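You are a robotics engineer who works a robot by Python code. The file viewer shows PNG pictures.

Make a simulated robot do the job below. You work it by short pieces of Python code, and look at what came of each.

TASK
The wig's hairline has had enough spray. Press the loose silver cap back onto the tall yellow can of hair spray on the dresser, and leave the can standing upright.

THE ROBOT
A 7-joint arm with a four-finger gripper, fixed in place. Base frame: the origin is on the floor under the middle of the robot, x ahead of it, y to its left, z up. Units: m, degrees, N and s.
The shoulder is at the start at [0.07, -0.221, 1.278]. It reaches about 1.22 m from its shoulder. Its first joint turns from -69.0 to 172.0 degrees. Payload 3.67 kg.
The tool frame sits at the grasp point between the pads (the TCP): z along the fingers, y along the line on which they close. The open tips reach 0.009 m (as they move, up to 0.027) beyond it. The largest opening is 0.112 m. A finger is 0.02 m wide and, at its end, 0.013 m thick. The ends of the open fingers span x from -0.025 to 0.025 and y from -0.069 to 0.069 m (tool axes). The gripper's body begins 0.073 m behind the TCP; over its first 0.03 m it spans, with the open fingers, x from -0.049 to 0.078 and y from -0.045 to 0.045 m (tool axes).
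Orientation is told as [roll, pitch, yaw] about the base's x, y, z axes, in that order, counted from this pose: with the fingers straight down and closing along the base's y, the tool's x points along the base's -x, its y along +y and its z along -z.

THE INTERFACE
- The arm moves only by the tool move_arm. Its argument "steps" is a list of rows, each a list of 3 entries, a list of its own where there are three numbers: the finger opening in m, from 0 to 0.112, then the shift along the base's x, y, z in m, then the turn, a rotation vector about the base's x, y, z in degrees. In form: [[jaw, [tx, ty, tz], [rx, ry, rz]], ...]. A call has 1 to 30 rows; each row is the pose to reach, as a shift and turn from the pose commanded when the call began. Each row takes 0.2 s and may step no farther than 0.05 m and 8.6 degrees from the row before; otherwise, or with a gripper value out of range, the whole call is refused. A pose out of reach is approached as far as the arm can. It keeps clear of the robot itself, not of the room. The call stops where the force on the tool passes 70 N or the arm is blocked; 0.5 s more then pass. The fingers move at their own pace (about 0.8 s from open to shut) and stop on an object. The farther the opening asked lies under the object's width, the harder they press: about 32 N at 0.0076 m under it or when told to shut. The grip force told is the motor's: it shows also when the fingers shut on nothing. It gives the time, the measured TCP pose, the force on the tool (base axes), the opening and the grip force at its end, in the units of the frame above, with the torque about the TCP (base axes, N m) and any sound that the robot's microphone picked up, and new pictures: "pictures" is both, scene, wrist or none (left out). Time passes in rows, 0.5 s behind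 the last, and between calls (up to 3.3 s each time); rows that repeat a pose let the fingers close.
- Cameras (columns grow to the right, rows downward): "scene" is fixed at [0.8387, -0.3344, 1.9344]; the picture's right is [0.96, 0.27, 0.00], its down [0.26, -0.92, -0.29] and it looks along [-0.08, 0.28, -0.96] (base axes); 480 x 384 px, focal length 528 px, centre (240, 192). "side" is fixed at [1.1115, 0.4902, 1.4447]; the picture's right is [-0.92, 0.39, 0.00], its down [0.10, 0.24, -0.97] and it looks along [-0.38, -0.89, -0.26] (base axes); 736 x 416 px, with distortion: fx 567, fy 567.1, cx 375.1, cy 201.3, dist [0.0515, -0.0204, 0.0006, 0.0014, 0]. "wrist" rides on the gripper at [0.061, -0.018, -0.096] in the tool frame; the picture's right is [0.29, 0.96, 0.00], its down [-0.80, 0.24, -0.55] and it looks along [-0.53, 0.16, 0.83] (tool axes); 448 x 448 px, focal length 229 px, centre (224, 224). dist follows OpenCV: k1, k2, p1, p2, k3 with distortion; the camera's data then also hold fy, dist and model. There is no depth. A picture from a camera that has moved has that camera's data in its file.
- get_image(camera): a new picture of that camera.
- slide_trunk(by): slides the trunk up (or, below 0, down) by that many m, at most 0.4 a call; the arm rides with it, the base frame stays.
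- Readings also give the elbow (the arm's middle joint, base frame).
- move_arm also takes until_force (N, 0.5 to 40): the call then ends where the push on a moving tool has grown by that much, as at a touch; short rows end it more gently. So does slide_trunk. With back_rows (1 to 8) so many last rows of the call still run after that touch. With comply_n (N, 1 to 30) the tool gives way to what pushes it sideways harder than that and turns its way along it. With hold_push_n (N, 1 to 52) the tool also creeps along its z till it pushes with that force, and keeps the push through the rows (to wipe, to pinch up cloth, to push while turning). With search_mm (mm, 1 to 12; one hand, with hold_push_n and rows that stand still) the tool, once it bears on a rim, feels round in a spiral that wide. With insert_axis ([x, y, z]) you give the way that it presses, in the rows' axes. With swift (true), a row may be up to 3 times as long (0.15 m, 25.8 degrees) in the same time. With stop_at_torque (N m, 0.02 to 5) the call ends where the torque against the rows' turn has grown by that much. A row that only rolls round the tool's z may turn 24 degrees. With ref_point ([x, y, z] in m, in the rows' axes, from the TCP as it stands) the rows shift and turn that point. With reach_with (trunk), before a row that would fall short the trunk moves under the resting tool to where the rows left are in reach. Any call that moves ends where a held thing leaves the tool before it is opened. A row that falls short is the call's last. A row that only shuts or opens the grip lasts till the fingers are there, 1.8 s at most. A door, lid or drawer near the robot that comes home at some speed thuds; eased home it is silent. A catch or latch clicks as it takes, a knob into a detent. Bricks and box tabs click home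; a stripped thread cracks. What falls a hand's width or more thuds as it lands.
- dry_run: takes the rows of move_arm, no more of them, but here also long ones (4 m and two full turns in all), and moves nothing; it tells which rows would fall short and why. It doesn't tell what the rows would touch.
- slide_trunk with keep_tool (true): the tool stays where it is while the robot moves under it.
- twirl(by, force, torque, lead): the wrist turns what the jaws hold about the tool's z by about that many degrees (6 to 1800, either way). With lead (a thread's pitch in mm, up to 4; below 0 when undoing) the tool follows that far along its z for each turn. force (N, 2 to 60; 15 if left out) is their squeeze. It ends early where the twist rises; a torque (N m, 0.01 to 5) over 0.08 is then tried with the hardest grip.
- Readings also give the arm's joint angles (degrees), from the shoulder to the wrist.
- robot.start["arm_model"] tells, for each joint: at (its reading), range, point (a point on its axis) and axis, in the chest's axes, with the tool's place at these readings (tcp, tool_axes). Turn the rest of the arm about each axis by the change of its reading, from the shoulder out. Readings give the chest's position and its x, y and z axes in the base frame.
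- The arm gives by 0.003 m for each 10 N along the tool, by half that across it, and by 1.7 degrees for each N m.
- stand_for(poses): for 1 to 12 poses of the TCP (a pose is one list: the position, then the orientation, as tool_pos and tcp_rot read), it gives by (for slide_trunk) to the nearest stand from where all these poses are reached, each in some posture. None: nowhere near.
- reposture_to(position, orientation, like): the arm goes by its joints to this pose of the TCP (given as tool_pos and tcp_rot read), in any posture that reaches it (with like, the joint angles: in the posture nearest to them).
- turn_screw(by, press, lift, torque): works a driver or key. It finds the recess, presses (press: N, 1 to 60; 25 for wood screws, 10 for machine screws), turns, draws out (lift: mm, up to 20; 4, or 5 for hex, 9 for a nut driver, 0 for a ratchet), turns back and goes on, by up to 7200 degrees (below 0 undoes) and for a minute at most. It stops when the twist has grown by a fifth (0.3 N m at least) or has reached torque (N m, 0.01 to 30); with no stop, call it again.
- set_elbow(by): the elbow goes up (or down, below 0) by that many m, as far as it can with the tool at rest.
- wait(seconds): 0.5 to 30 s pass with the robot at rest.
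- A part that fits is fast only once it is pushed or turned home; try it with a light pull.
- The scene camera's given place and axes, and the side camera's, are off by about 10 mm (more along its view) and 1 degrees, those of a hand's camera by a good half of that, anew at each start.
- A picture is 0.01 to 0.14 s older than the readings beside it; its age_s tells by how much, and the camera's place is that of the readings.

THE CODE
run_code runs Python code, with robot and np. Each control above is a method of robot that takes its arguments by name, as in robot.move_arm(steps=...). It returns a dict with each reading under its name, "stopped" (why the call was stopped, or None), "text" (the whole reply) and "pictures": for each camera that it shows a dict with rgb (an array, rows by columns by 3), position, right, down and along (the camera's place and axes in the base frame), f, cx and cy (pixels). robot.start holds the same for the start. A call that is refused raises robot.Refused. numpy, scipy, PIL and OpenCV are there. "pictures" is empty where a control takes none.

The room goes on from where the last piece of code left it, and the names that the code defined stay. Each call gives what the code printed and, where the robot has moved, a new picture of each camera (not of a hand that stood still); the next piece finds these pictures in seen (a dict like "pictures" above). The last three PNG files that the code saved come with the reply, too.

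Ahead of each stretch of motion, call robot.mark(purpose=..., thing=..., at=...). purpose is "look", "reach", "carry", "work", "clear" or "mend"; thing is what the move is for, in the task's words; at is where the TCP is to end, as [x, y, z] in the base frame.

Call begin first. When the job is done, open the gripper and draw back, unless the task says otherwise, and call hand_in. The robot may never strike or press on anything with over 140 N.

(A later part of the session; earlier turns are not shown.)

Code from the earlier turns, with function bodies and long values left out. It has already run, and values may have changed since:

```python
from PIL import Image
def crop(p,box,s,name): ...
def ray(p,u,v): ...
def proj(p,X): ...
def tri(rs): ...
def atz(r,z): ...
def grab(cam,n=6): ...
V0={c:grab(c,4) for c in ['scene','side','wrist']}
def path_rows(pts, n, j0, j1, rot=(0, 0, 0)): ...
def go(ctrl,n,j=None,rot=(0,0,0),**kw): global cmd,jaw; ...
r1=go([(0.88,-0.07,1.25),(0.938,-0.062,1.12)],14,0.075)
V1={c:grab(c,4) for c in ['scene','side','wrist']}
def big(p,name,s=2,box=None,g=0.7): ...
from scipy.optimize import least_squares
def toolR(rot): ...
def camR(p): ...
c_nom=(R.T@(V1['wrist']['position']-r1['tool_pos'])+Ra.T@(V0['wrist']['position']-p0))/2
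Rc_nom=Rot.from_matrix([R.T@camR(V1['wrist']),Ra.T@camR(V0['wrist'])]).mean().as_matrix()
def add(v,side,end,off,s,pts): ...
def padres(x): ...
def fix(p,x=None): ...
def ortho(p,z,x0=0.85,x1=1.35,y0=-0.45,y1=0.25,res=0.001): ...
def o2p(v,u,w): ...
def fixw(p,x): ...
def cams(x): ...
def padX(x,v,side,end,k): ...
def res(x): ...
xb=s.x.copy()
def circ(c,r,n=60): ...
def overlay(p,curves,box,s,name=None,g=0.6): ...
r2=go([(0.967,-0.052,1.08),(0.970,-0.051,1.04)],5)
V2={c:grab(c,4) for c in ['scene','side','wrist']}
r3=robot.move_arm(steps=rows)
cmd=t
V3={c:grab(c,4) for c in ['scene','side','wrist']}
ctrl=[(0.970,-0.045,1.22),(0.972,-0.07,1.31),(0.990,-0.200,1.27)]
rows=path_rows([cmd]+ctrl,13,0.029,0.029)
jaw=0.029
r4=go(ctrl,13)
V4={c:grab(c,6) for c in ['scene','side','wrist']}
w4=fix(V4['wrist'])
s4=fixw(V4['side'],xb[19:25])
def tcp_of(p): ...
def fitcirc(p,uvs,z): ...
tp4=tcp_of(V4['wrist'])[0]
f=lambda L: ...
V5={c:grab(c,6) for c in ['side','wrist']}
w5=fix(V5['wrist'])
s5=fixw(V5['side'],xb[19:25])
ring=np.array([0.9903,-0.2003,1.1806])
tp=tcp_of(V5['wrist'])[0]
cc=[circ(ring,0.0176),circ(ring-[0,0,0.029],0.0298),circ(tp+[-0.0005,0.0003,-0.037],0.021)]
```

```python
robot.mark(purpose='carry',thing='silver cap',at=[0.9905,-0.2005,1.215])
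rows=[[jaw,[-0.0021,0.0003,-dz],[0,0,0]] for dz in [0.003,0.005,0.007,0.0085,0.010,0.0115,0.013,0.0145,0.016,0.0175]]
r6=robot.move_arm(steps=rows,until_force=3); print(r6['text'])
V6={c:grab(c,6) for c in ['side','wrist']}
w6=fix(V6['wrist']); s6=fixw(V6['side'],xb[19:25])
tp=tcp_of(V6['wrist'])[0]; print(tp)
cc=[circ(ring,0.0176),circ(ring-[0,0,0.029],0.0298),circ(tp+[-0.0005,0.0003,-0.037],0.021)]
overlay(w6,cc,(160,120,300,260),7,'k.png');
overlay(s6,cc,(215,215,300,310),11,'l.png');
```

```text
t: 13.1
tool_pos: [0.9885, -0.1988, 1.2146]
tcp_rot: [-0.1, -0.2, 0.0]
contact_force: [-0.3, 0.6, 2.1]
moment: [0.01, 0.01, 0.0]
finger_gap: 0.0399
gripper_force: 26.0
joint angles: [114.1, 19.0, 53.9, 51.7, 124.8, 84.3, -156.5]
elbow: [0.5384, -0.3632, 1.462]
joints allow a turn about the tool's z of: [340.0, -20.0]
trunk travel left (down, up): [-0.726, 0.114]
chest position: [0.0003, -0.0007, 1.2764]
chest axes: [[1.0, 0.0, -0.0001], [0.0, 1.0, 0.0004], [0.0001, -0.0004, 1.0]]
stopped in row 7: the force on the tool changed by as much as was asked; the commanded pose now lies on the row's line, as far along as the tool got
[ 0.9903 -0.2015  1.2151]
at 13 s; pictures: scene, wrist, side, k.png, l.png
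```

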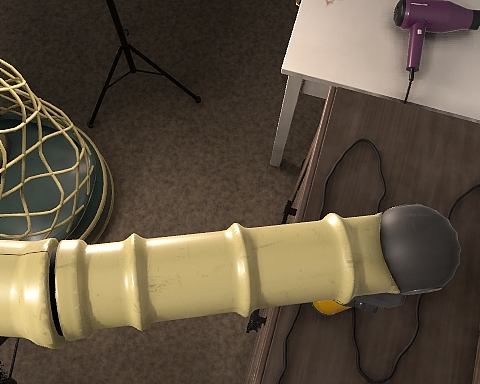

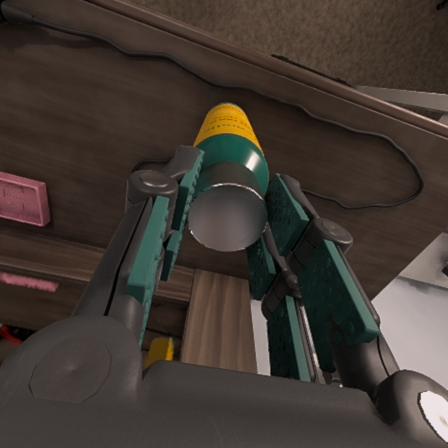

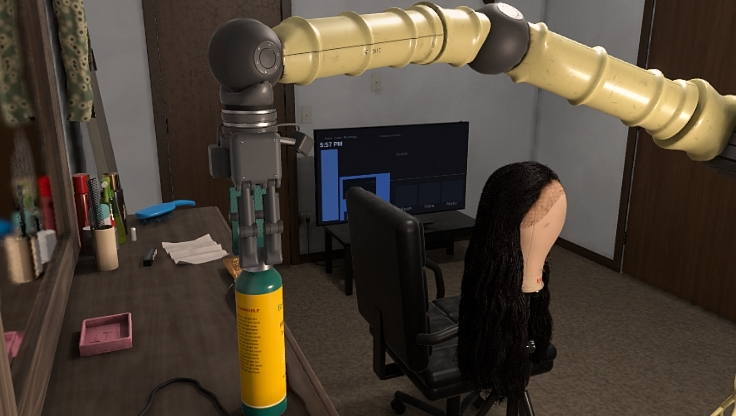

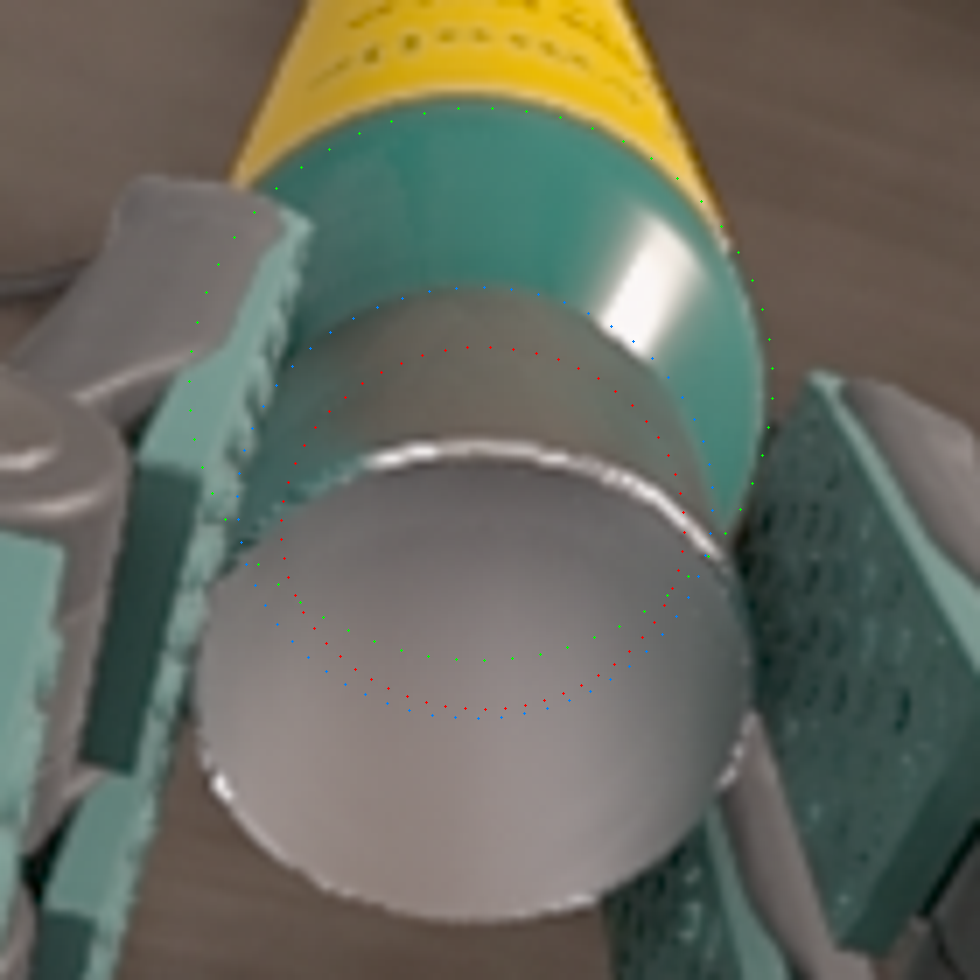

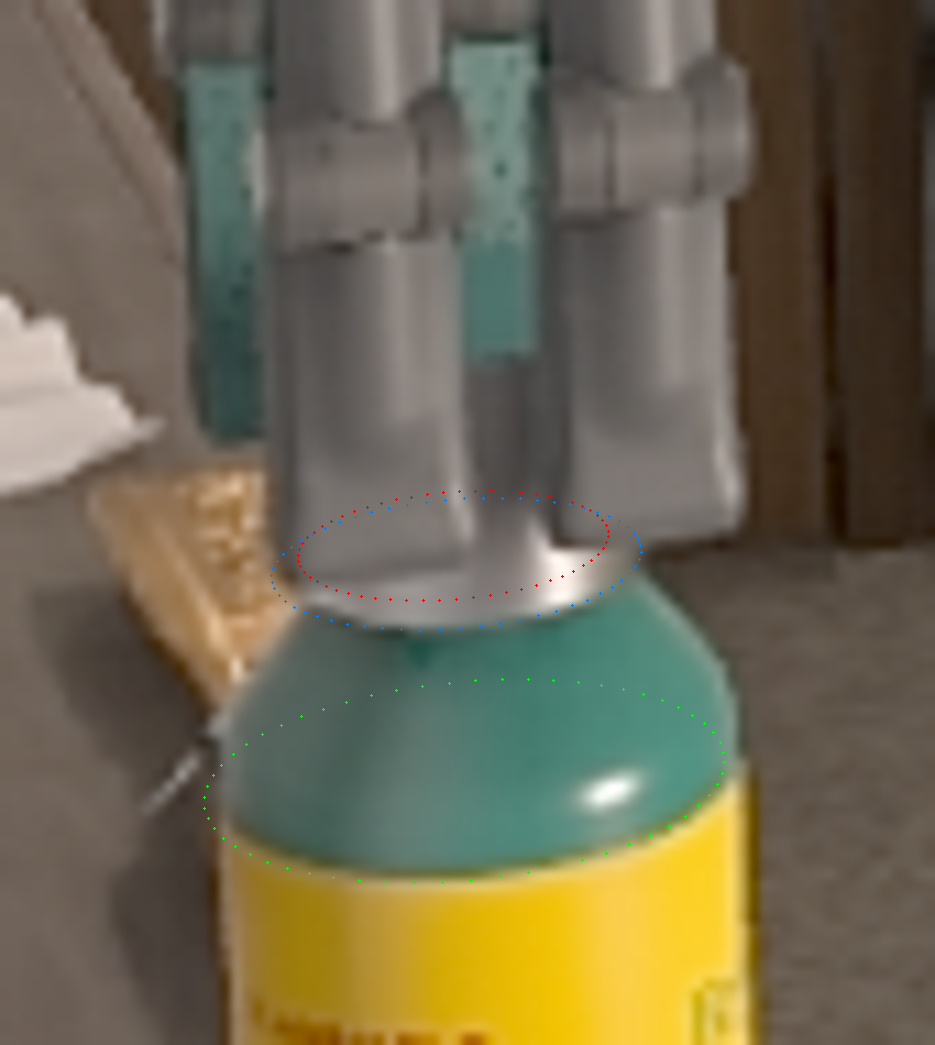

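```python
box=(220,235,305,416)
a=overlay(s5,[],box,6); b=overlay(s6,[],box,6)
Image.fromarray(np.concatenate([a,b,np.clip(128+2*(b.astype(int)-a),0,255).astype(np.uint8)],1)).save('m.png')
box=(180,90,280,200)
Image.fromarray(np.concatenate([overlay(w5,[circ([0.9903,-0.2003,0.971],0.0298)],box,8),overlay(w6,[circ([0.9903,-0.2003,0.971],0.0298)],box,8)],1)).save('n.png')
def edges(p,rowsy):
    im=np.asarray(p['rgb']); out=[]
    for y in rowsy:
        l=(im[y-2:y+3,:,0]-im[y-2:y+3,:,2]).mean(0)
        xs=np.arange(225,300); v=l[xs]; g=np.diff(v)
        i=np.argmax(g[:22]); j=50+np.argmin(g[50:])
        c=lambda k:(np.abs(g[k-1:k+2])*(xs[k-1:k+2]+1)).sum()/np.abs(g[k-1:k+2]).sum()
        out.append((round(c(i),2),round(c(j),2)))
    return np.array(out)
ys=[300,320,345,370,395]
print(np.c_[edges(V0['side'],ys),edges(s5,ys),edges(s6,ys)])
```

```text
[[234.14 281.82 234.14 281.8  235.95 282.88]
 [235.9  282.05 235.91 282.04 237.02 283.07]
 [237.06 283.06 237.06 283.06 238.15 284.85]
 [238.87 284.17 238.88 284.17 240.04 285.73]
 [240.12 284.02 240.11 284.02 241.86 285.03]]
at 13 s; pictures: m.png, n.png
```

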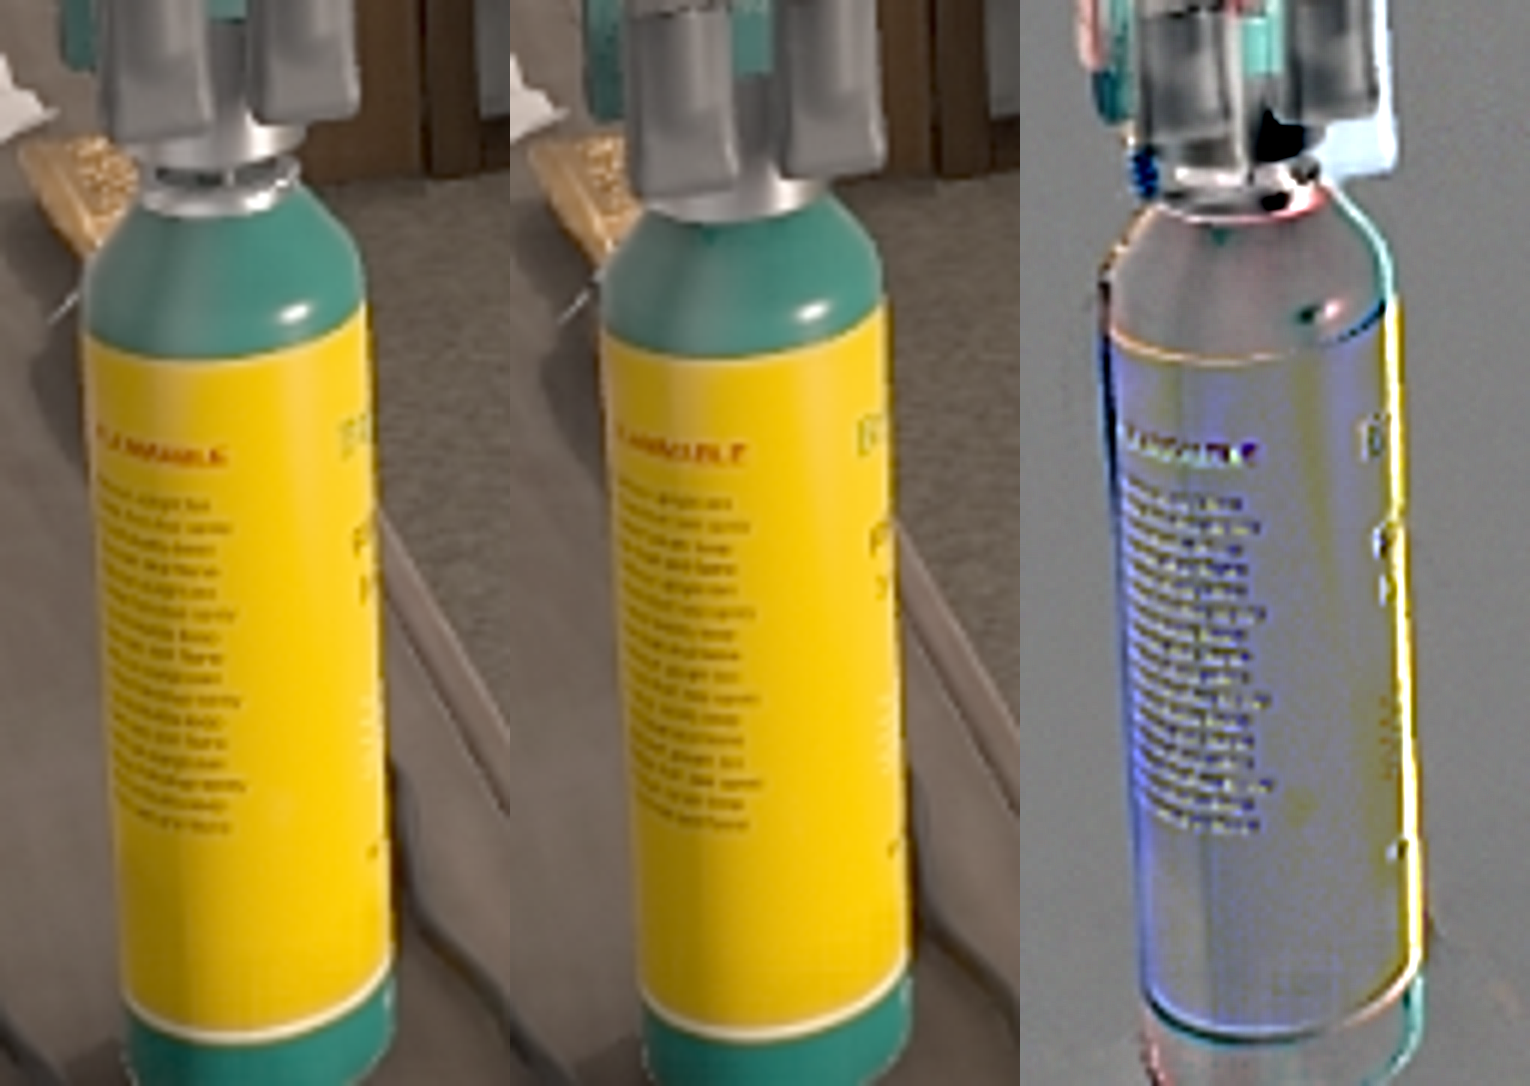

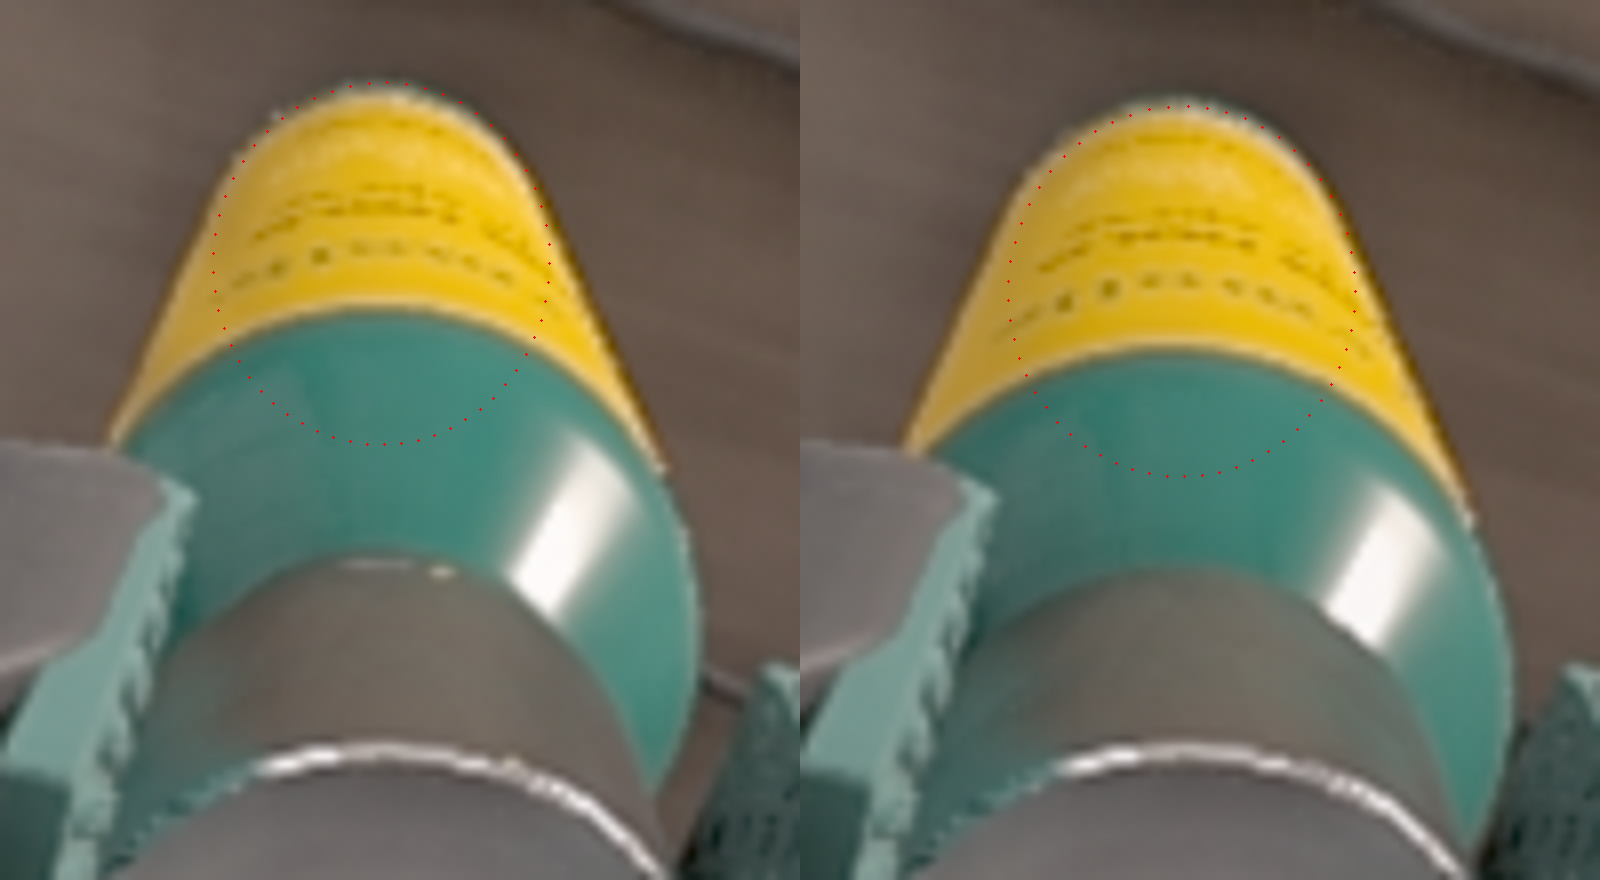

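```python
robot.mark(purpose='work',thing='silver cap',at=[0.9895,-0.2005,1.210])
rows=[[jaw,[-0.0003,0,-dz],[0,0,0]] for dz in np.arange(1,11)*0.0016]
r7=robot.move_arm(steps=rows,until_force=30); print(r7['text'])
V7={c:grab(c,6) for c in ['side','wrist']}
w7=fix(V7['wrist']); s7=fixw(V7['side'],xb[19:25])
tp=tcp_of(V7['wrist'])[0]; print(tp)
cc=[circ(ring,0.0176),circ(ring-[0,0,0.029],0.0298),circ(tp+[-0.0005,0.0003,-0.037],0.021)]
overlay(w7,cc,(160,120,300,260),7,'o.png');
overlay(s7,cc,(215,215,300,310),11,'p.png');
print(edges(s7,ys))
```

```text
t: 15.4
tool_pos: [0.9868, -0.1996, 1.2129]
tcp_rot: [0.0, -0.6, 0.0]
contact_force: [2.9, 0.0, 25.8]
moment: [0.04, 0.01, 0.0]
finger_gap: 0.0399
gripper_force: 25.1
joint angles: [114.0, 19.4, 54.1, 52.2, 124.5, 83.7, -156.2]
elbow: [0.5368, -0.3682, 1.461]
joints allow a turn about the tool's z of: [340.0, -20.0]
trunk travel left (down, up): [-0.726, 0.114]
chest position: [-0.0016, 0.0007, 1.2777]
chest axes: [[1.0, 0.0, 0.0017], [0.0, 1.0, -0.0001], [-0.0017, 0.0001, 1.0]]
heard: snap
[ 0.9878 -0.1991  1.2146]
[[237.06 283.93]
 [238.   284.1 ]
 [239.07 285.1 ]
 [240.88 285.9 ]
 [241.95 285.07]]
at 15 s; pictures: scene, wrist, side, o.png, p.png
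```

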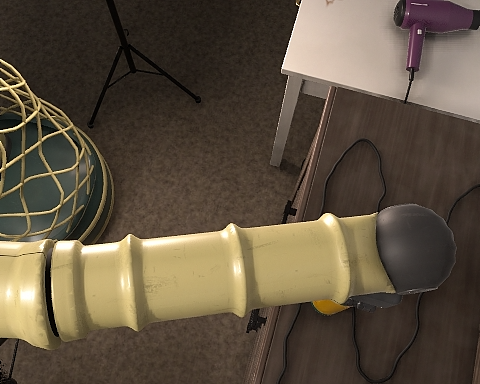

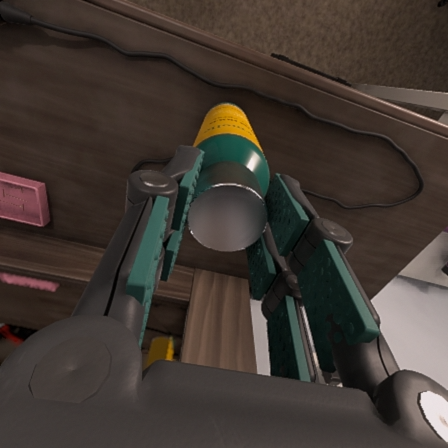

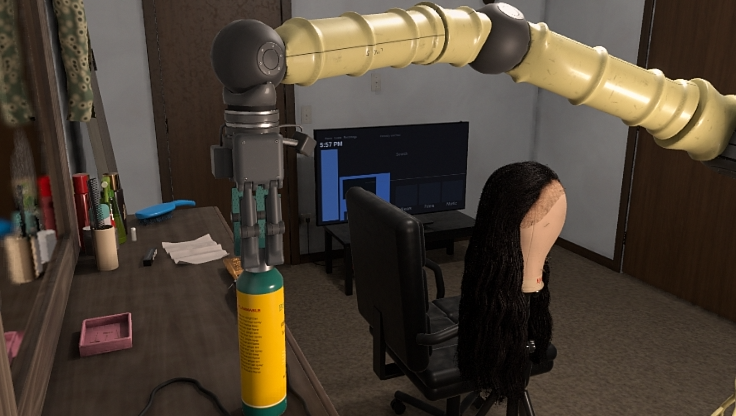

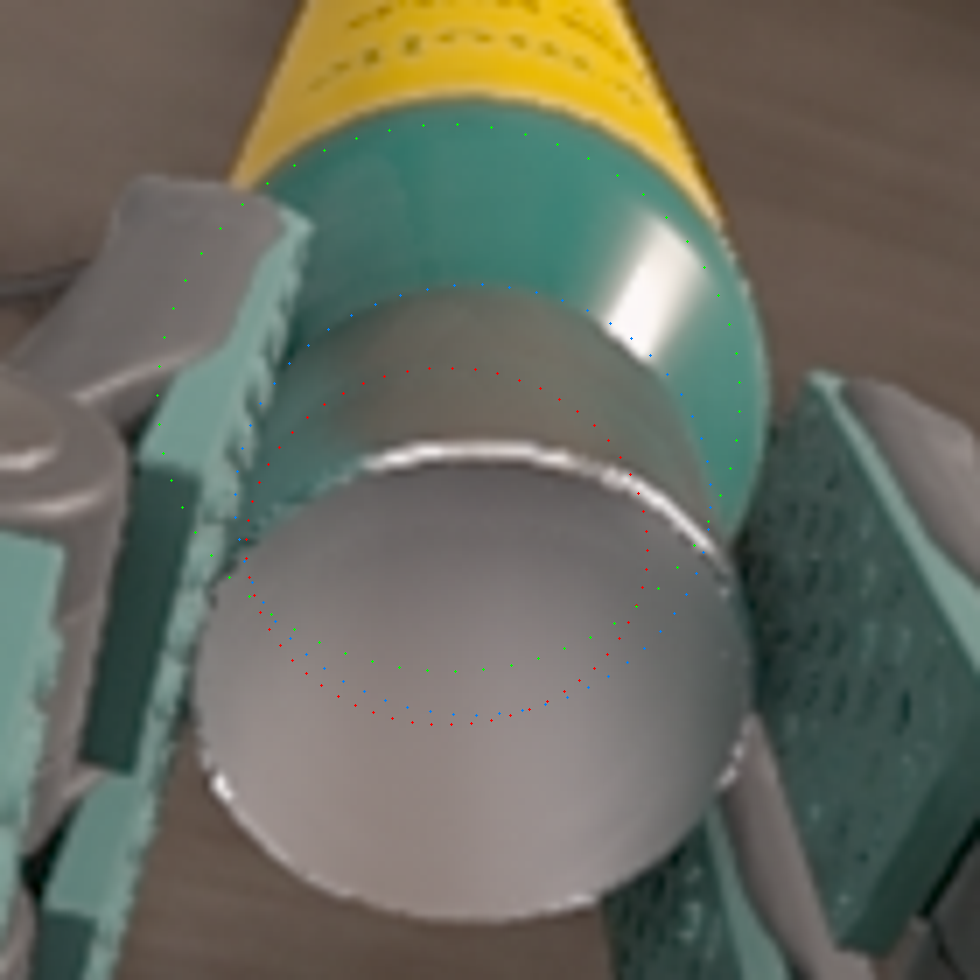

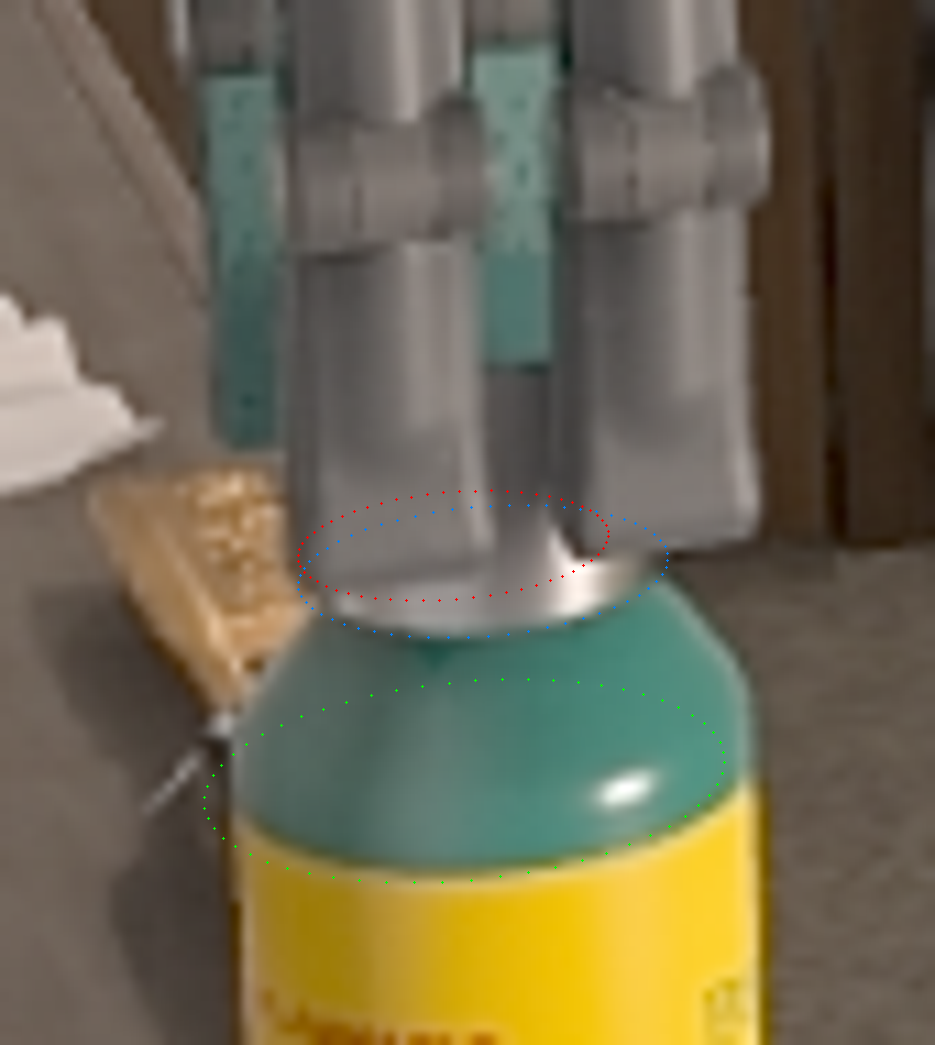

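```python
robot.mark(purpose='work',thing='silver cap',at=[0.9895,-0.2005,1.218])
rows=[[jaw,[0,0,dz],[0,0,0]] for dz in [0.005,0.010,0.015,0.019,0.022]]
r8=robot.move_arm(steps=rows); print(r8['text'])
V8={c:grab(c,6) for c in ['side','wrist']}
w8=fix(V8['wrist']); s8=fixw(V8['side'],xb[19:25])
print(tcp_of(V8['wrist'])[0])
box=(220,235,305,416)
Image.fromarray(np.concatenate([overlay(s,[],box,6) for s in (s6,s7,s8)],1)).save('q.png')
box=(180,90,280,260)
Image.fromarray(np.concatenate([overlay(s,[],box,6) for s in (w6,w7,w8)],1)).save('r.png')
```

```text
t: 16.7
tool_pos: [0.9899, -0.1999, 1.2209]
tcp_rot: [-0.1, -0.1, -0.1]
contact_force: [0.2, -0.2, -3.0]
moment: [0.02, 0.0, -0.04]
finger_gap: 0.0399
gripper_force: 25.3
joint angles: [114.2, 19.0, 54.3, 51.5, 124.5, 84.8, -156.5]
elbow: [0.534, -0.3619, 1.4669]
joints allow a turn about the tool's z of: [340.0, -20.0]
trunk travel left (down, up): [-0.726, 0.114]
chest position: [0.0011, -0.0011, 1.2785]
chest axes: [[1.0, 0.0, -0.0005], [0.0, 1.0, 0.0003], [0.0005, -0.0003, 1.0]]
[ 0.9891 -0.2006  1.2203]
at 17 s; pictures: scene, wrist, side, q.png, r.png
```

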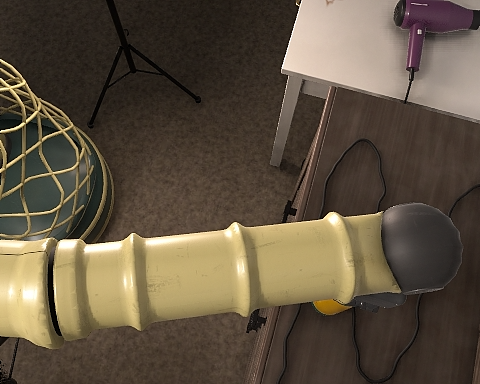

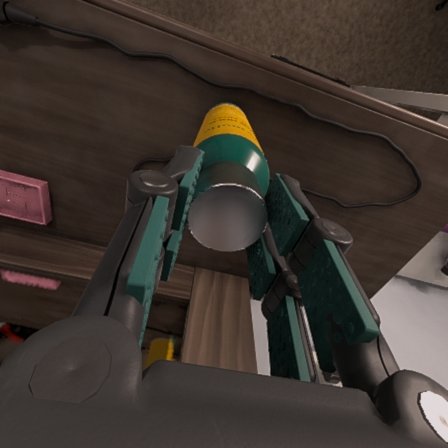

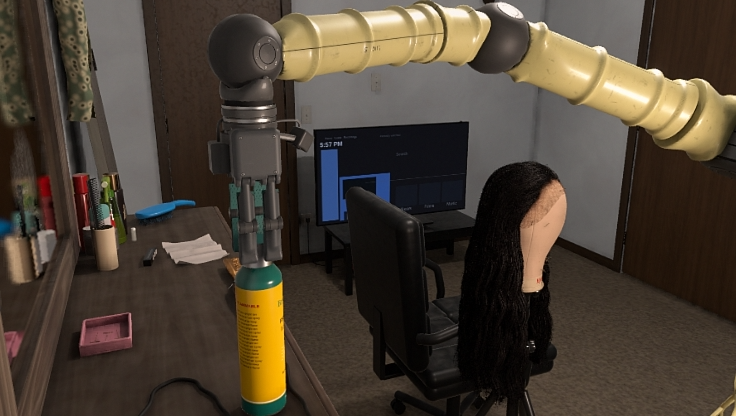

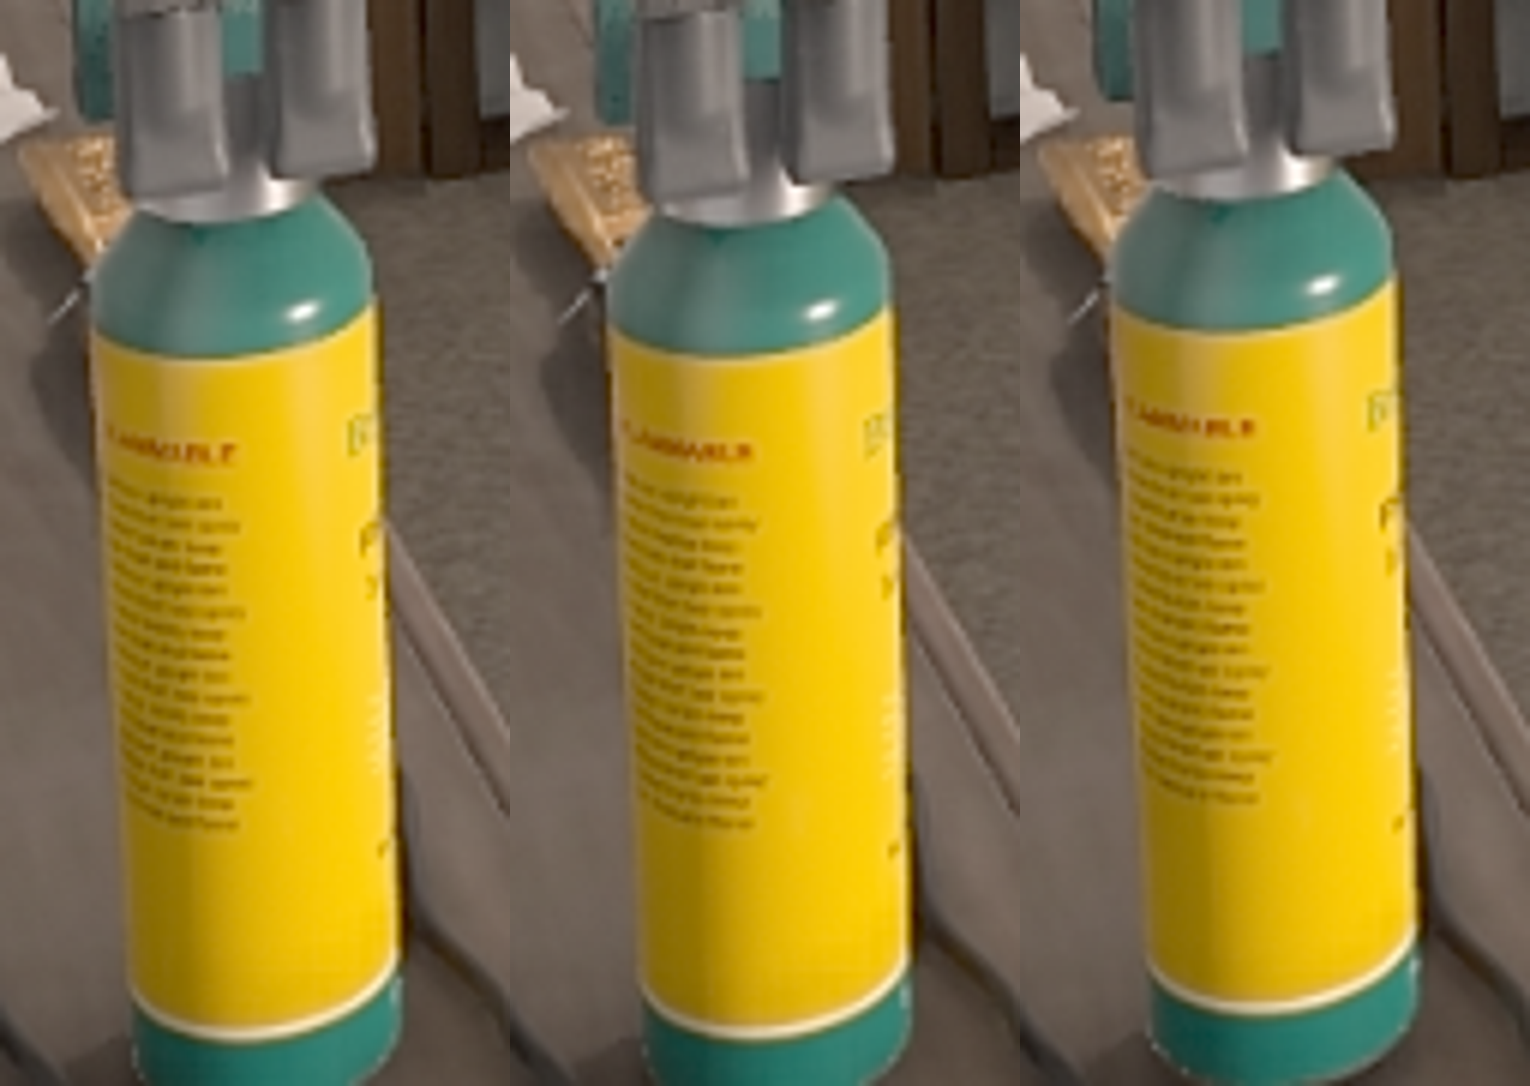

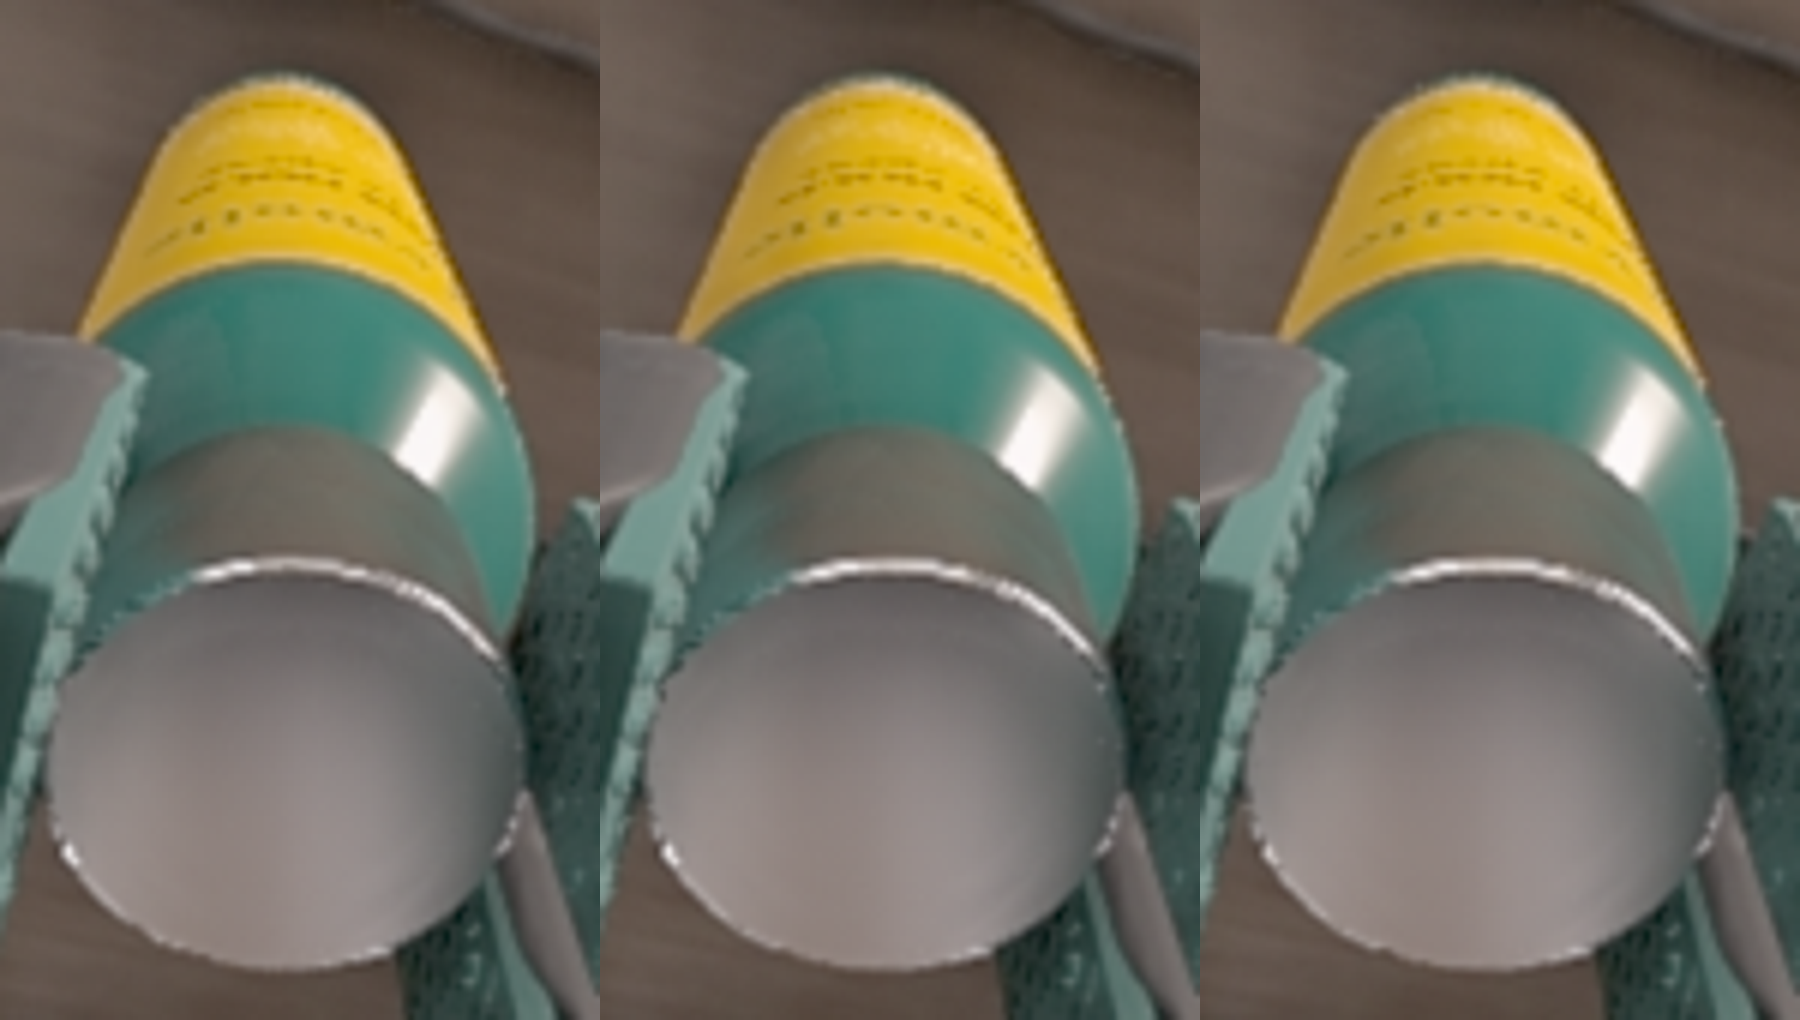

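```python
robot.mark(purpose='carry',thing='yellow can of hair spray',at=[0.989,-0.2005,1.214])
r9=robot.move_arm(steps=[[jaw,[0,0,-dz],[0,0,0]] for dz in [0.0025,0.005,0.0067,0.008]],until_force=3.5); print(r9['text'])
if r9['contact_force'][2]>-1.3:
    cmd=np.array(r9['tool_pos'])
    robot.mark(purpose='clear',thing='silver cap',at=list(cmd+[-0.17,0,0.13]))
    rows=[[0.05,[0,0,0],[0,0,0]],[0.075,[0,0,0.004],[0,0,0]]]
    more=path_rows([(0,0,0),(0,0,0.09),(-0.04,0,0.12),(-0.17,0,0.126)],9,0.08,0.112)
    rows+=[[j,[t[0],t[1],t[2]+0.004],r] for j,t,r in more]
    r10=robot.move_arm(steps=rows); print(r10['text'])
    V10={c:grab(c,4) for c in ['scene','side','wrist']}
    box=(215,225,305,416)
    Image.fromarray(np.concatenate([overlay(s,[],box,5) for s in (V0['side'],V10['side'])],1)).save('s.png')
```

```text
t: 17.8
tool_pos: [0.9878, -0.2007, 1.2141]
tcp_rot: [0.0, -0.2, -0.1]
contact_force: [-0.7, 0.8, -0.8]
moment: [0.03, 0.0, -0.01]
finger_gap: 0.0399
gripper_force: 25.6
joint angles: [114.0, 19.3, 54.3, 52.0, 124.3, 84.3, -156.3]
elbow: [0.5368, -0.3678, 1.461]
joints allow a turn about the tool's z of: [340.0, -20.0]
trunk travel left (down, up): [-0.726, 0.114]
chest position: [0.001, -0.0013, 1.2785]
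chest axes: [[1.0, 0.0, -0.0004], [0.0, 1.0, 0.0005], [0.0004, -0.0005, 1.0]]
t: 20.7
tool_pos: [0.8165, -0.1993, 1.343]
tcp_rot: [-0.2, -0.3, 0.0]
contact_force: [0.5, -0.6, 0.6]
moment: [0.0, 0.0, -0.02]
finger_gap: 0.112
gripper_force: 0.1
joint angles: [132.9, 32.0, 54.2, 82.7, 125.9, 86.3, -141.9]
elbow: [0.4189, -0.4725, 1.5728]
joints allow a turn about the tool's z of: [330.0, -30.0]
trunk travel left (down, up): [-0.726, 0.114]
chest position: [0.0007, -0.001, 1.2785]
chest axes: [[1.0, 0.0, -0.0002], [0.0, 1.0, 0.0002], [0.0002, -0.0002, 1.0]]
at 21 s; pictures: scene, wrist, side, s.png
```

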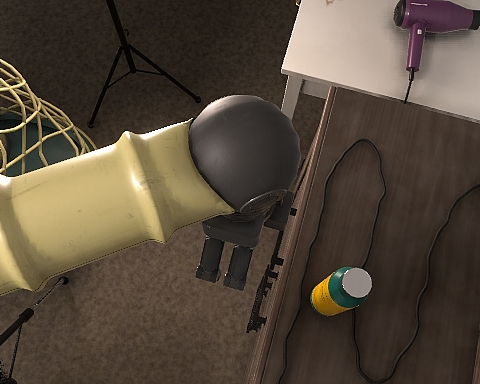

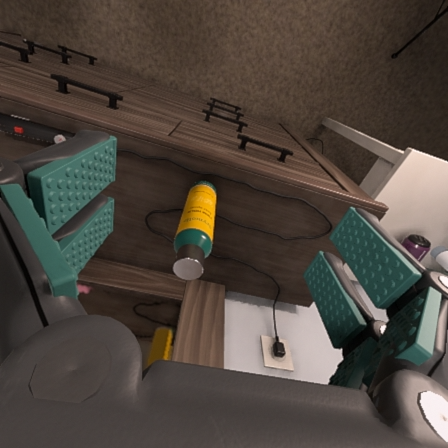

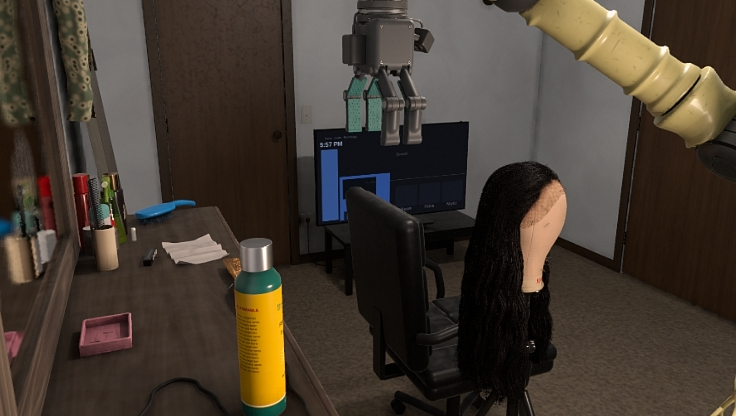

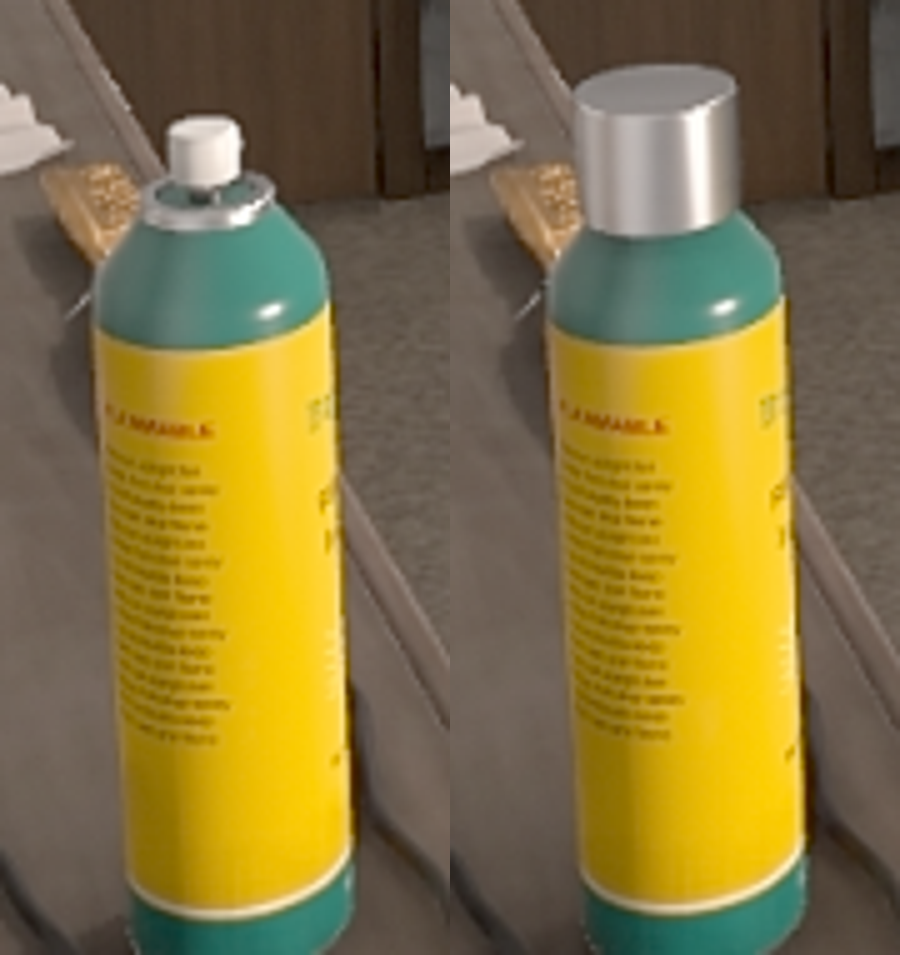

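Request:
hand_in()

```text
Handed in.
```

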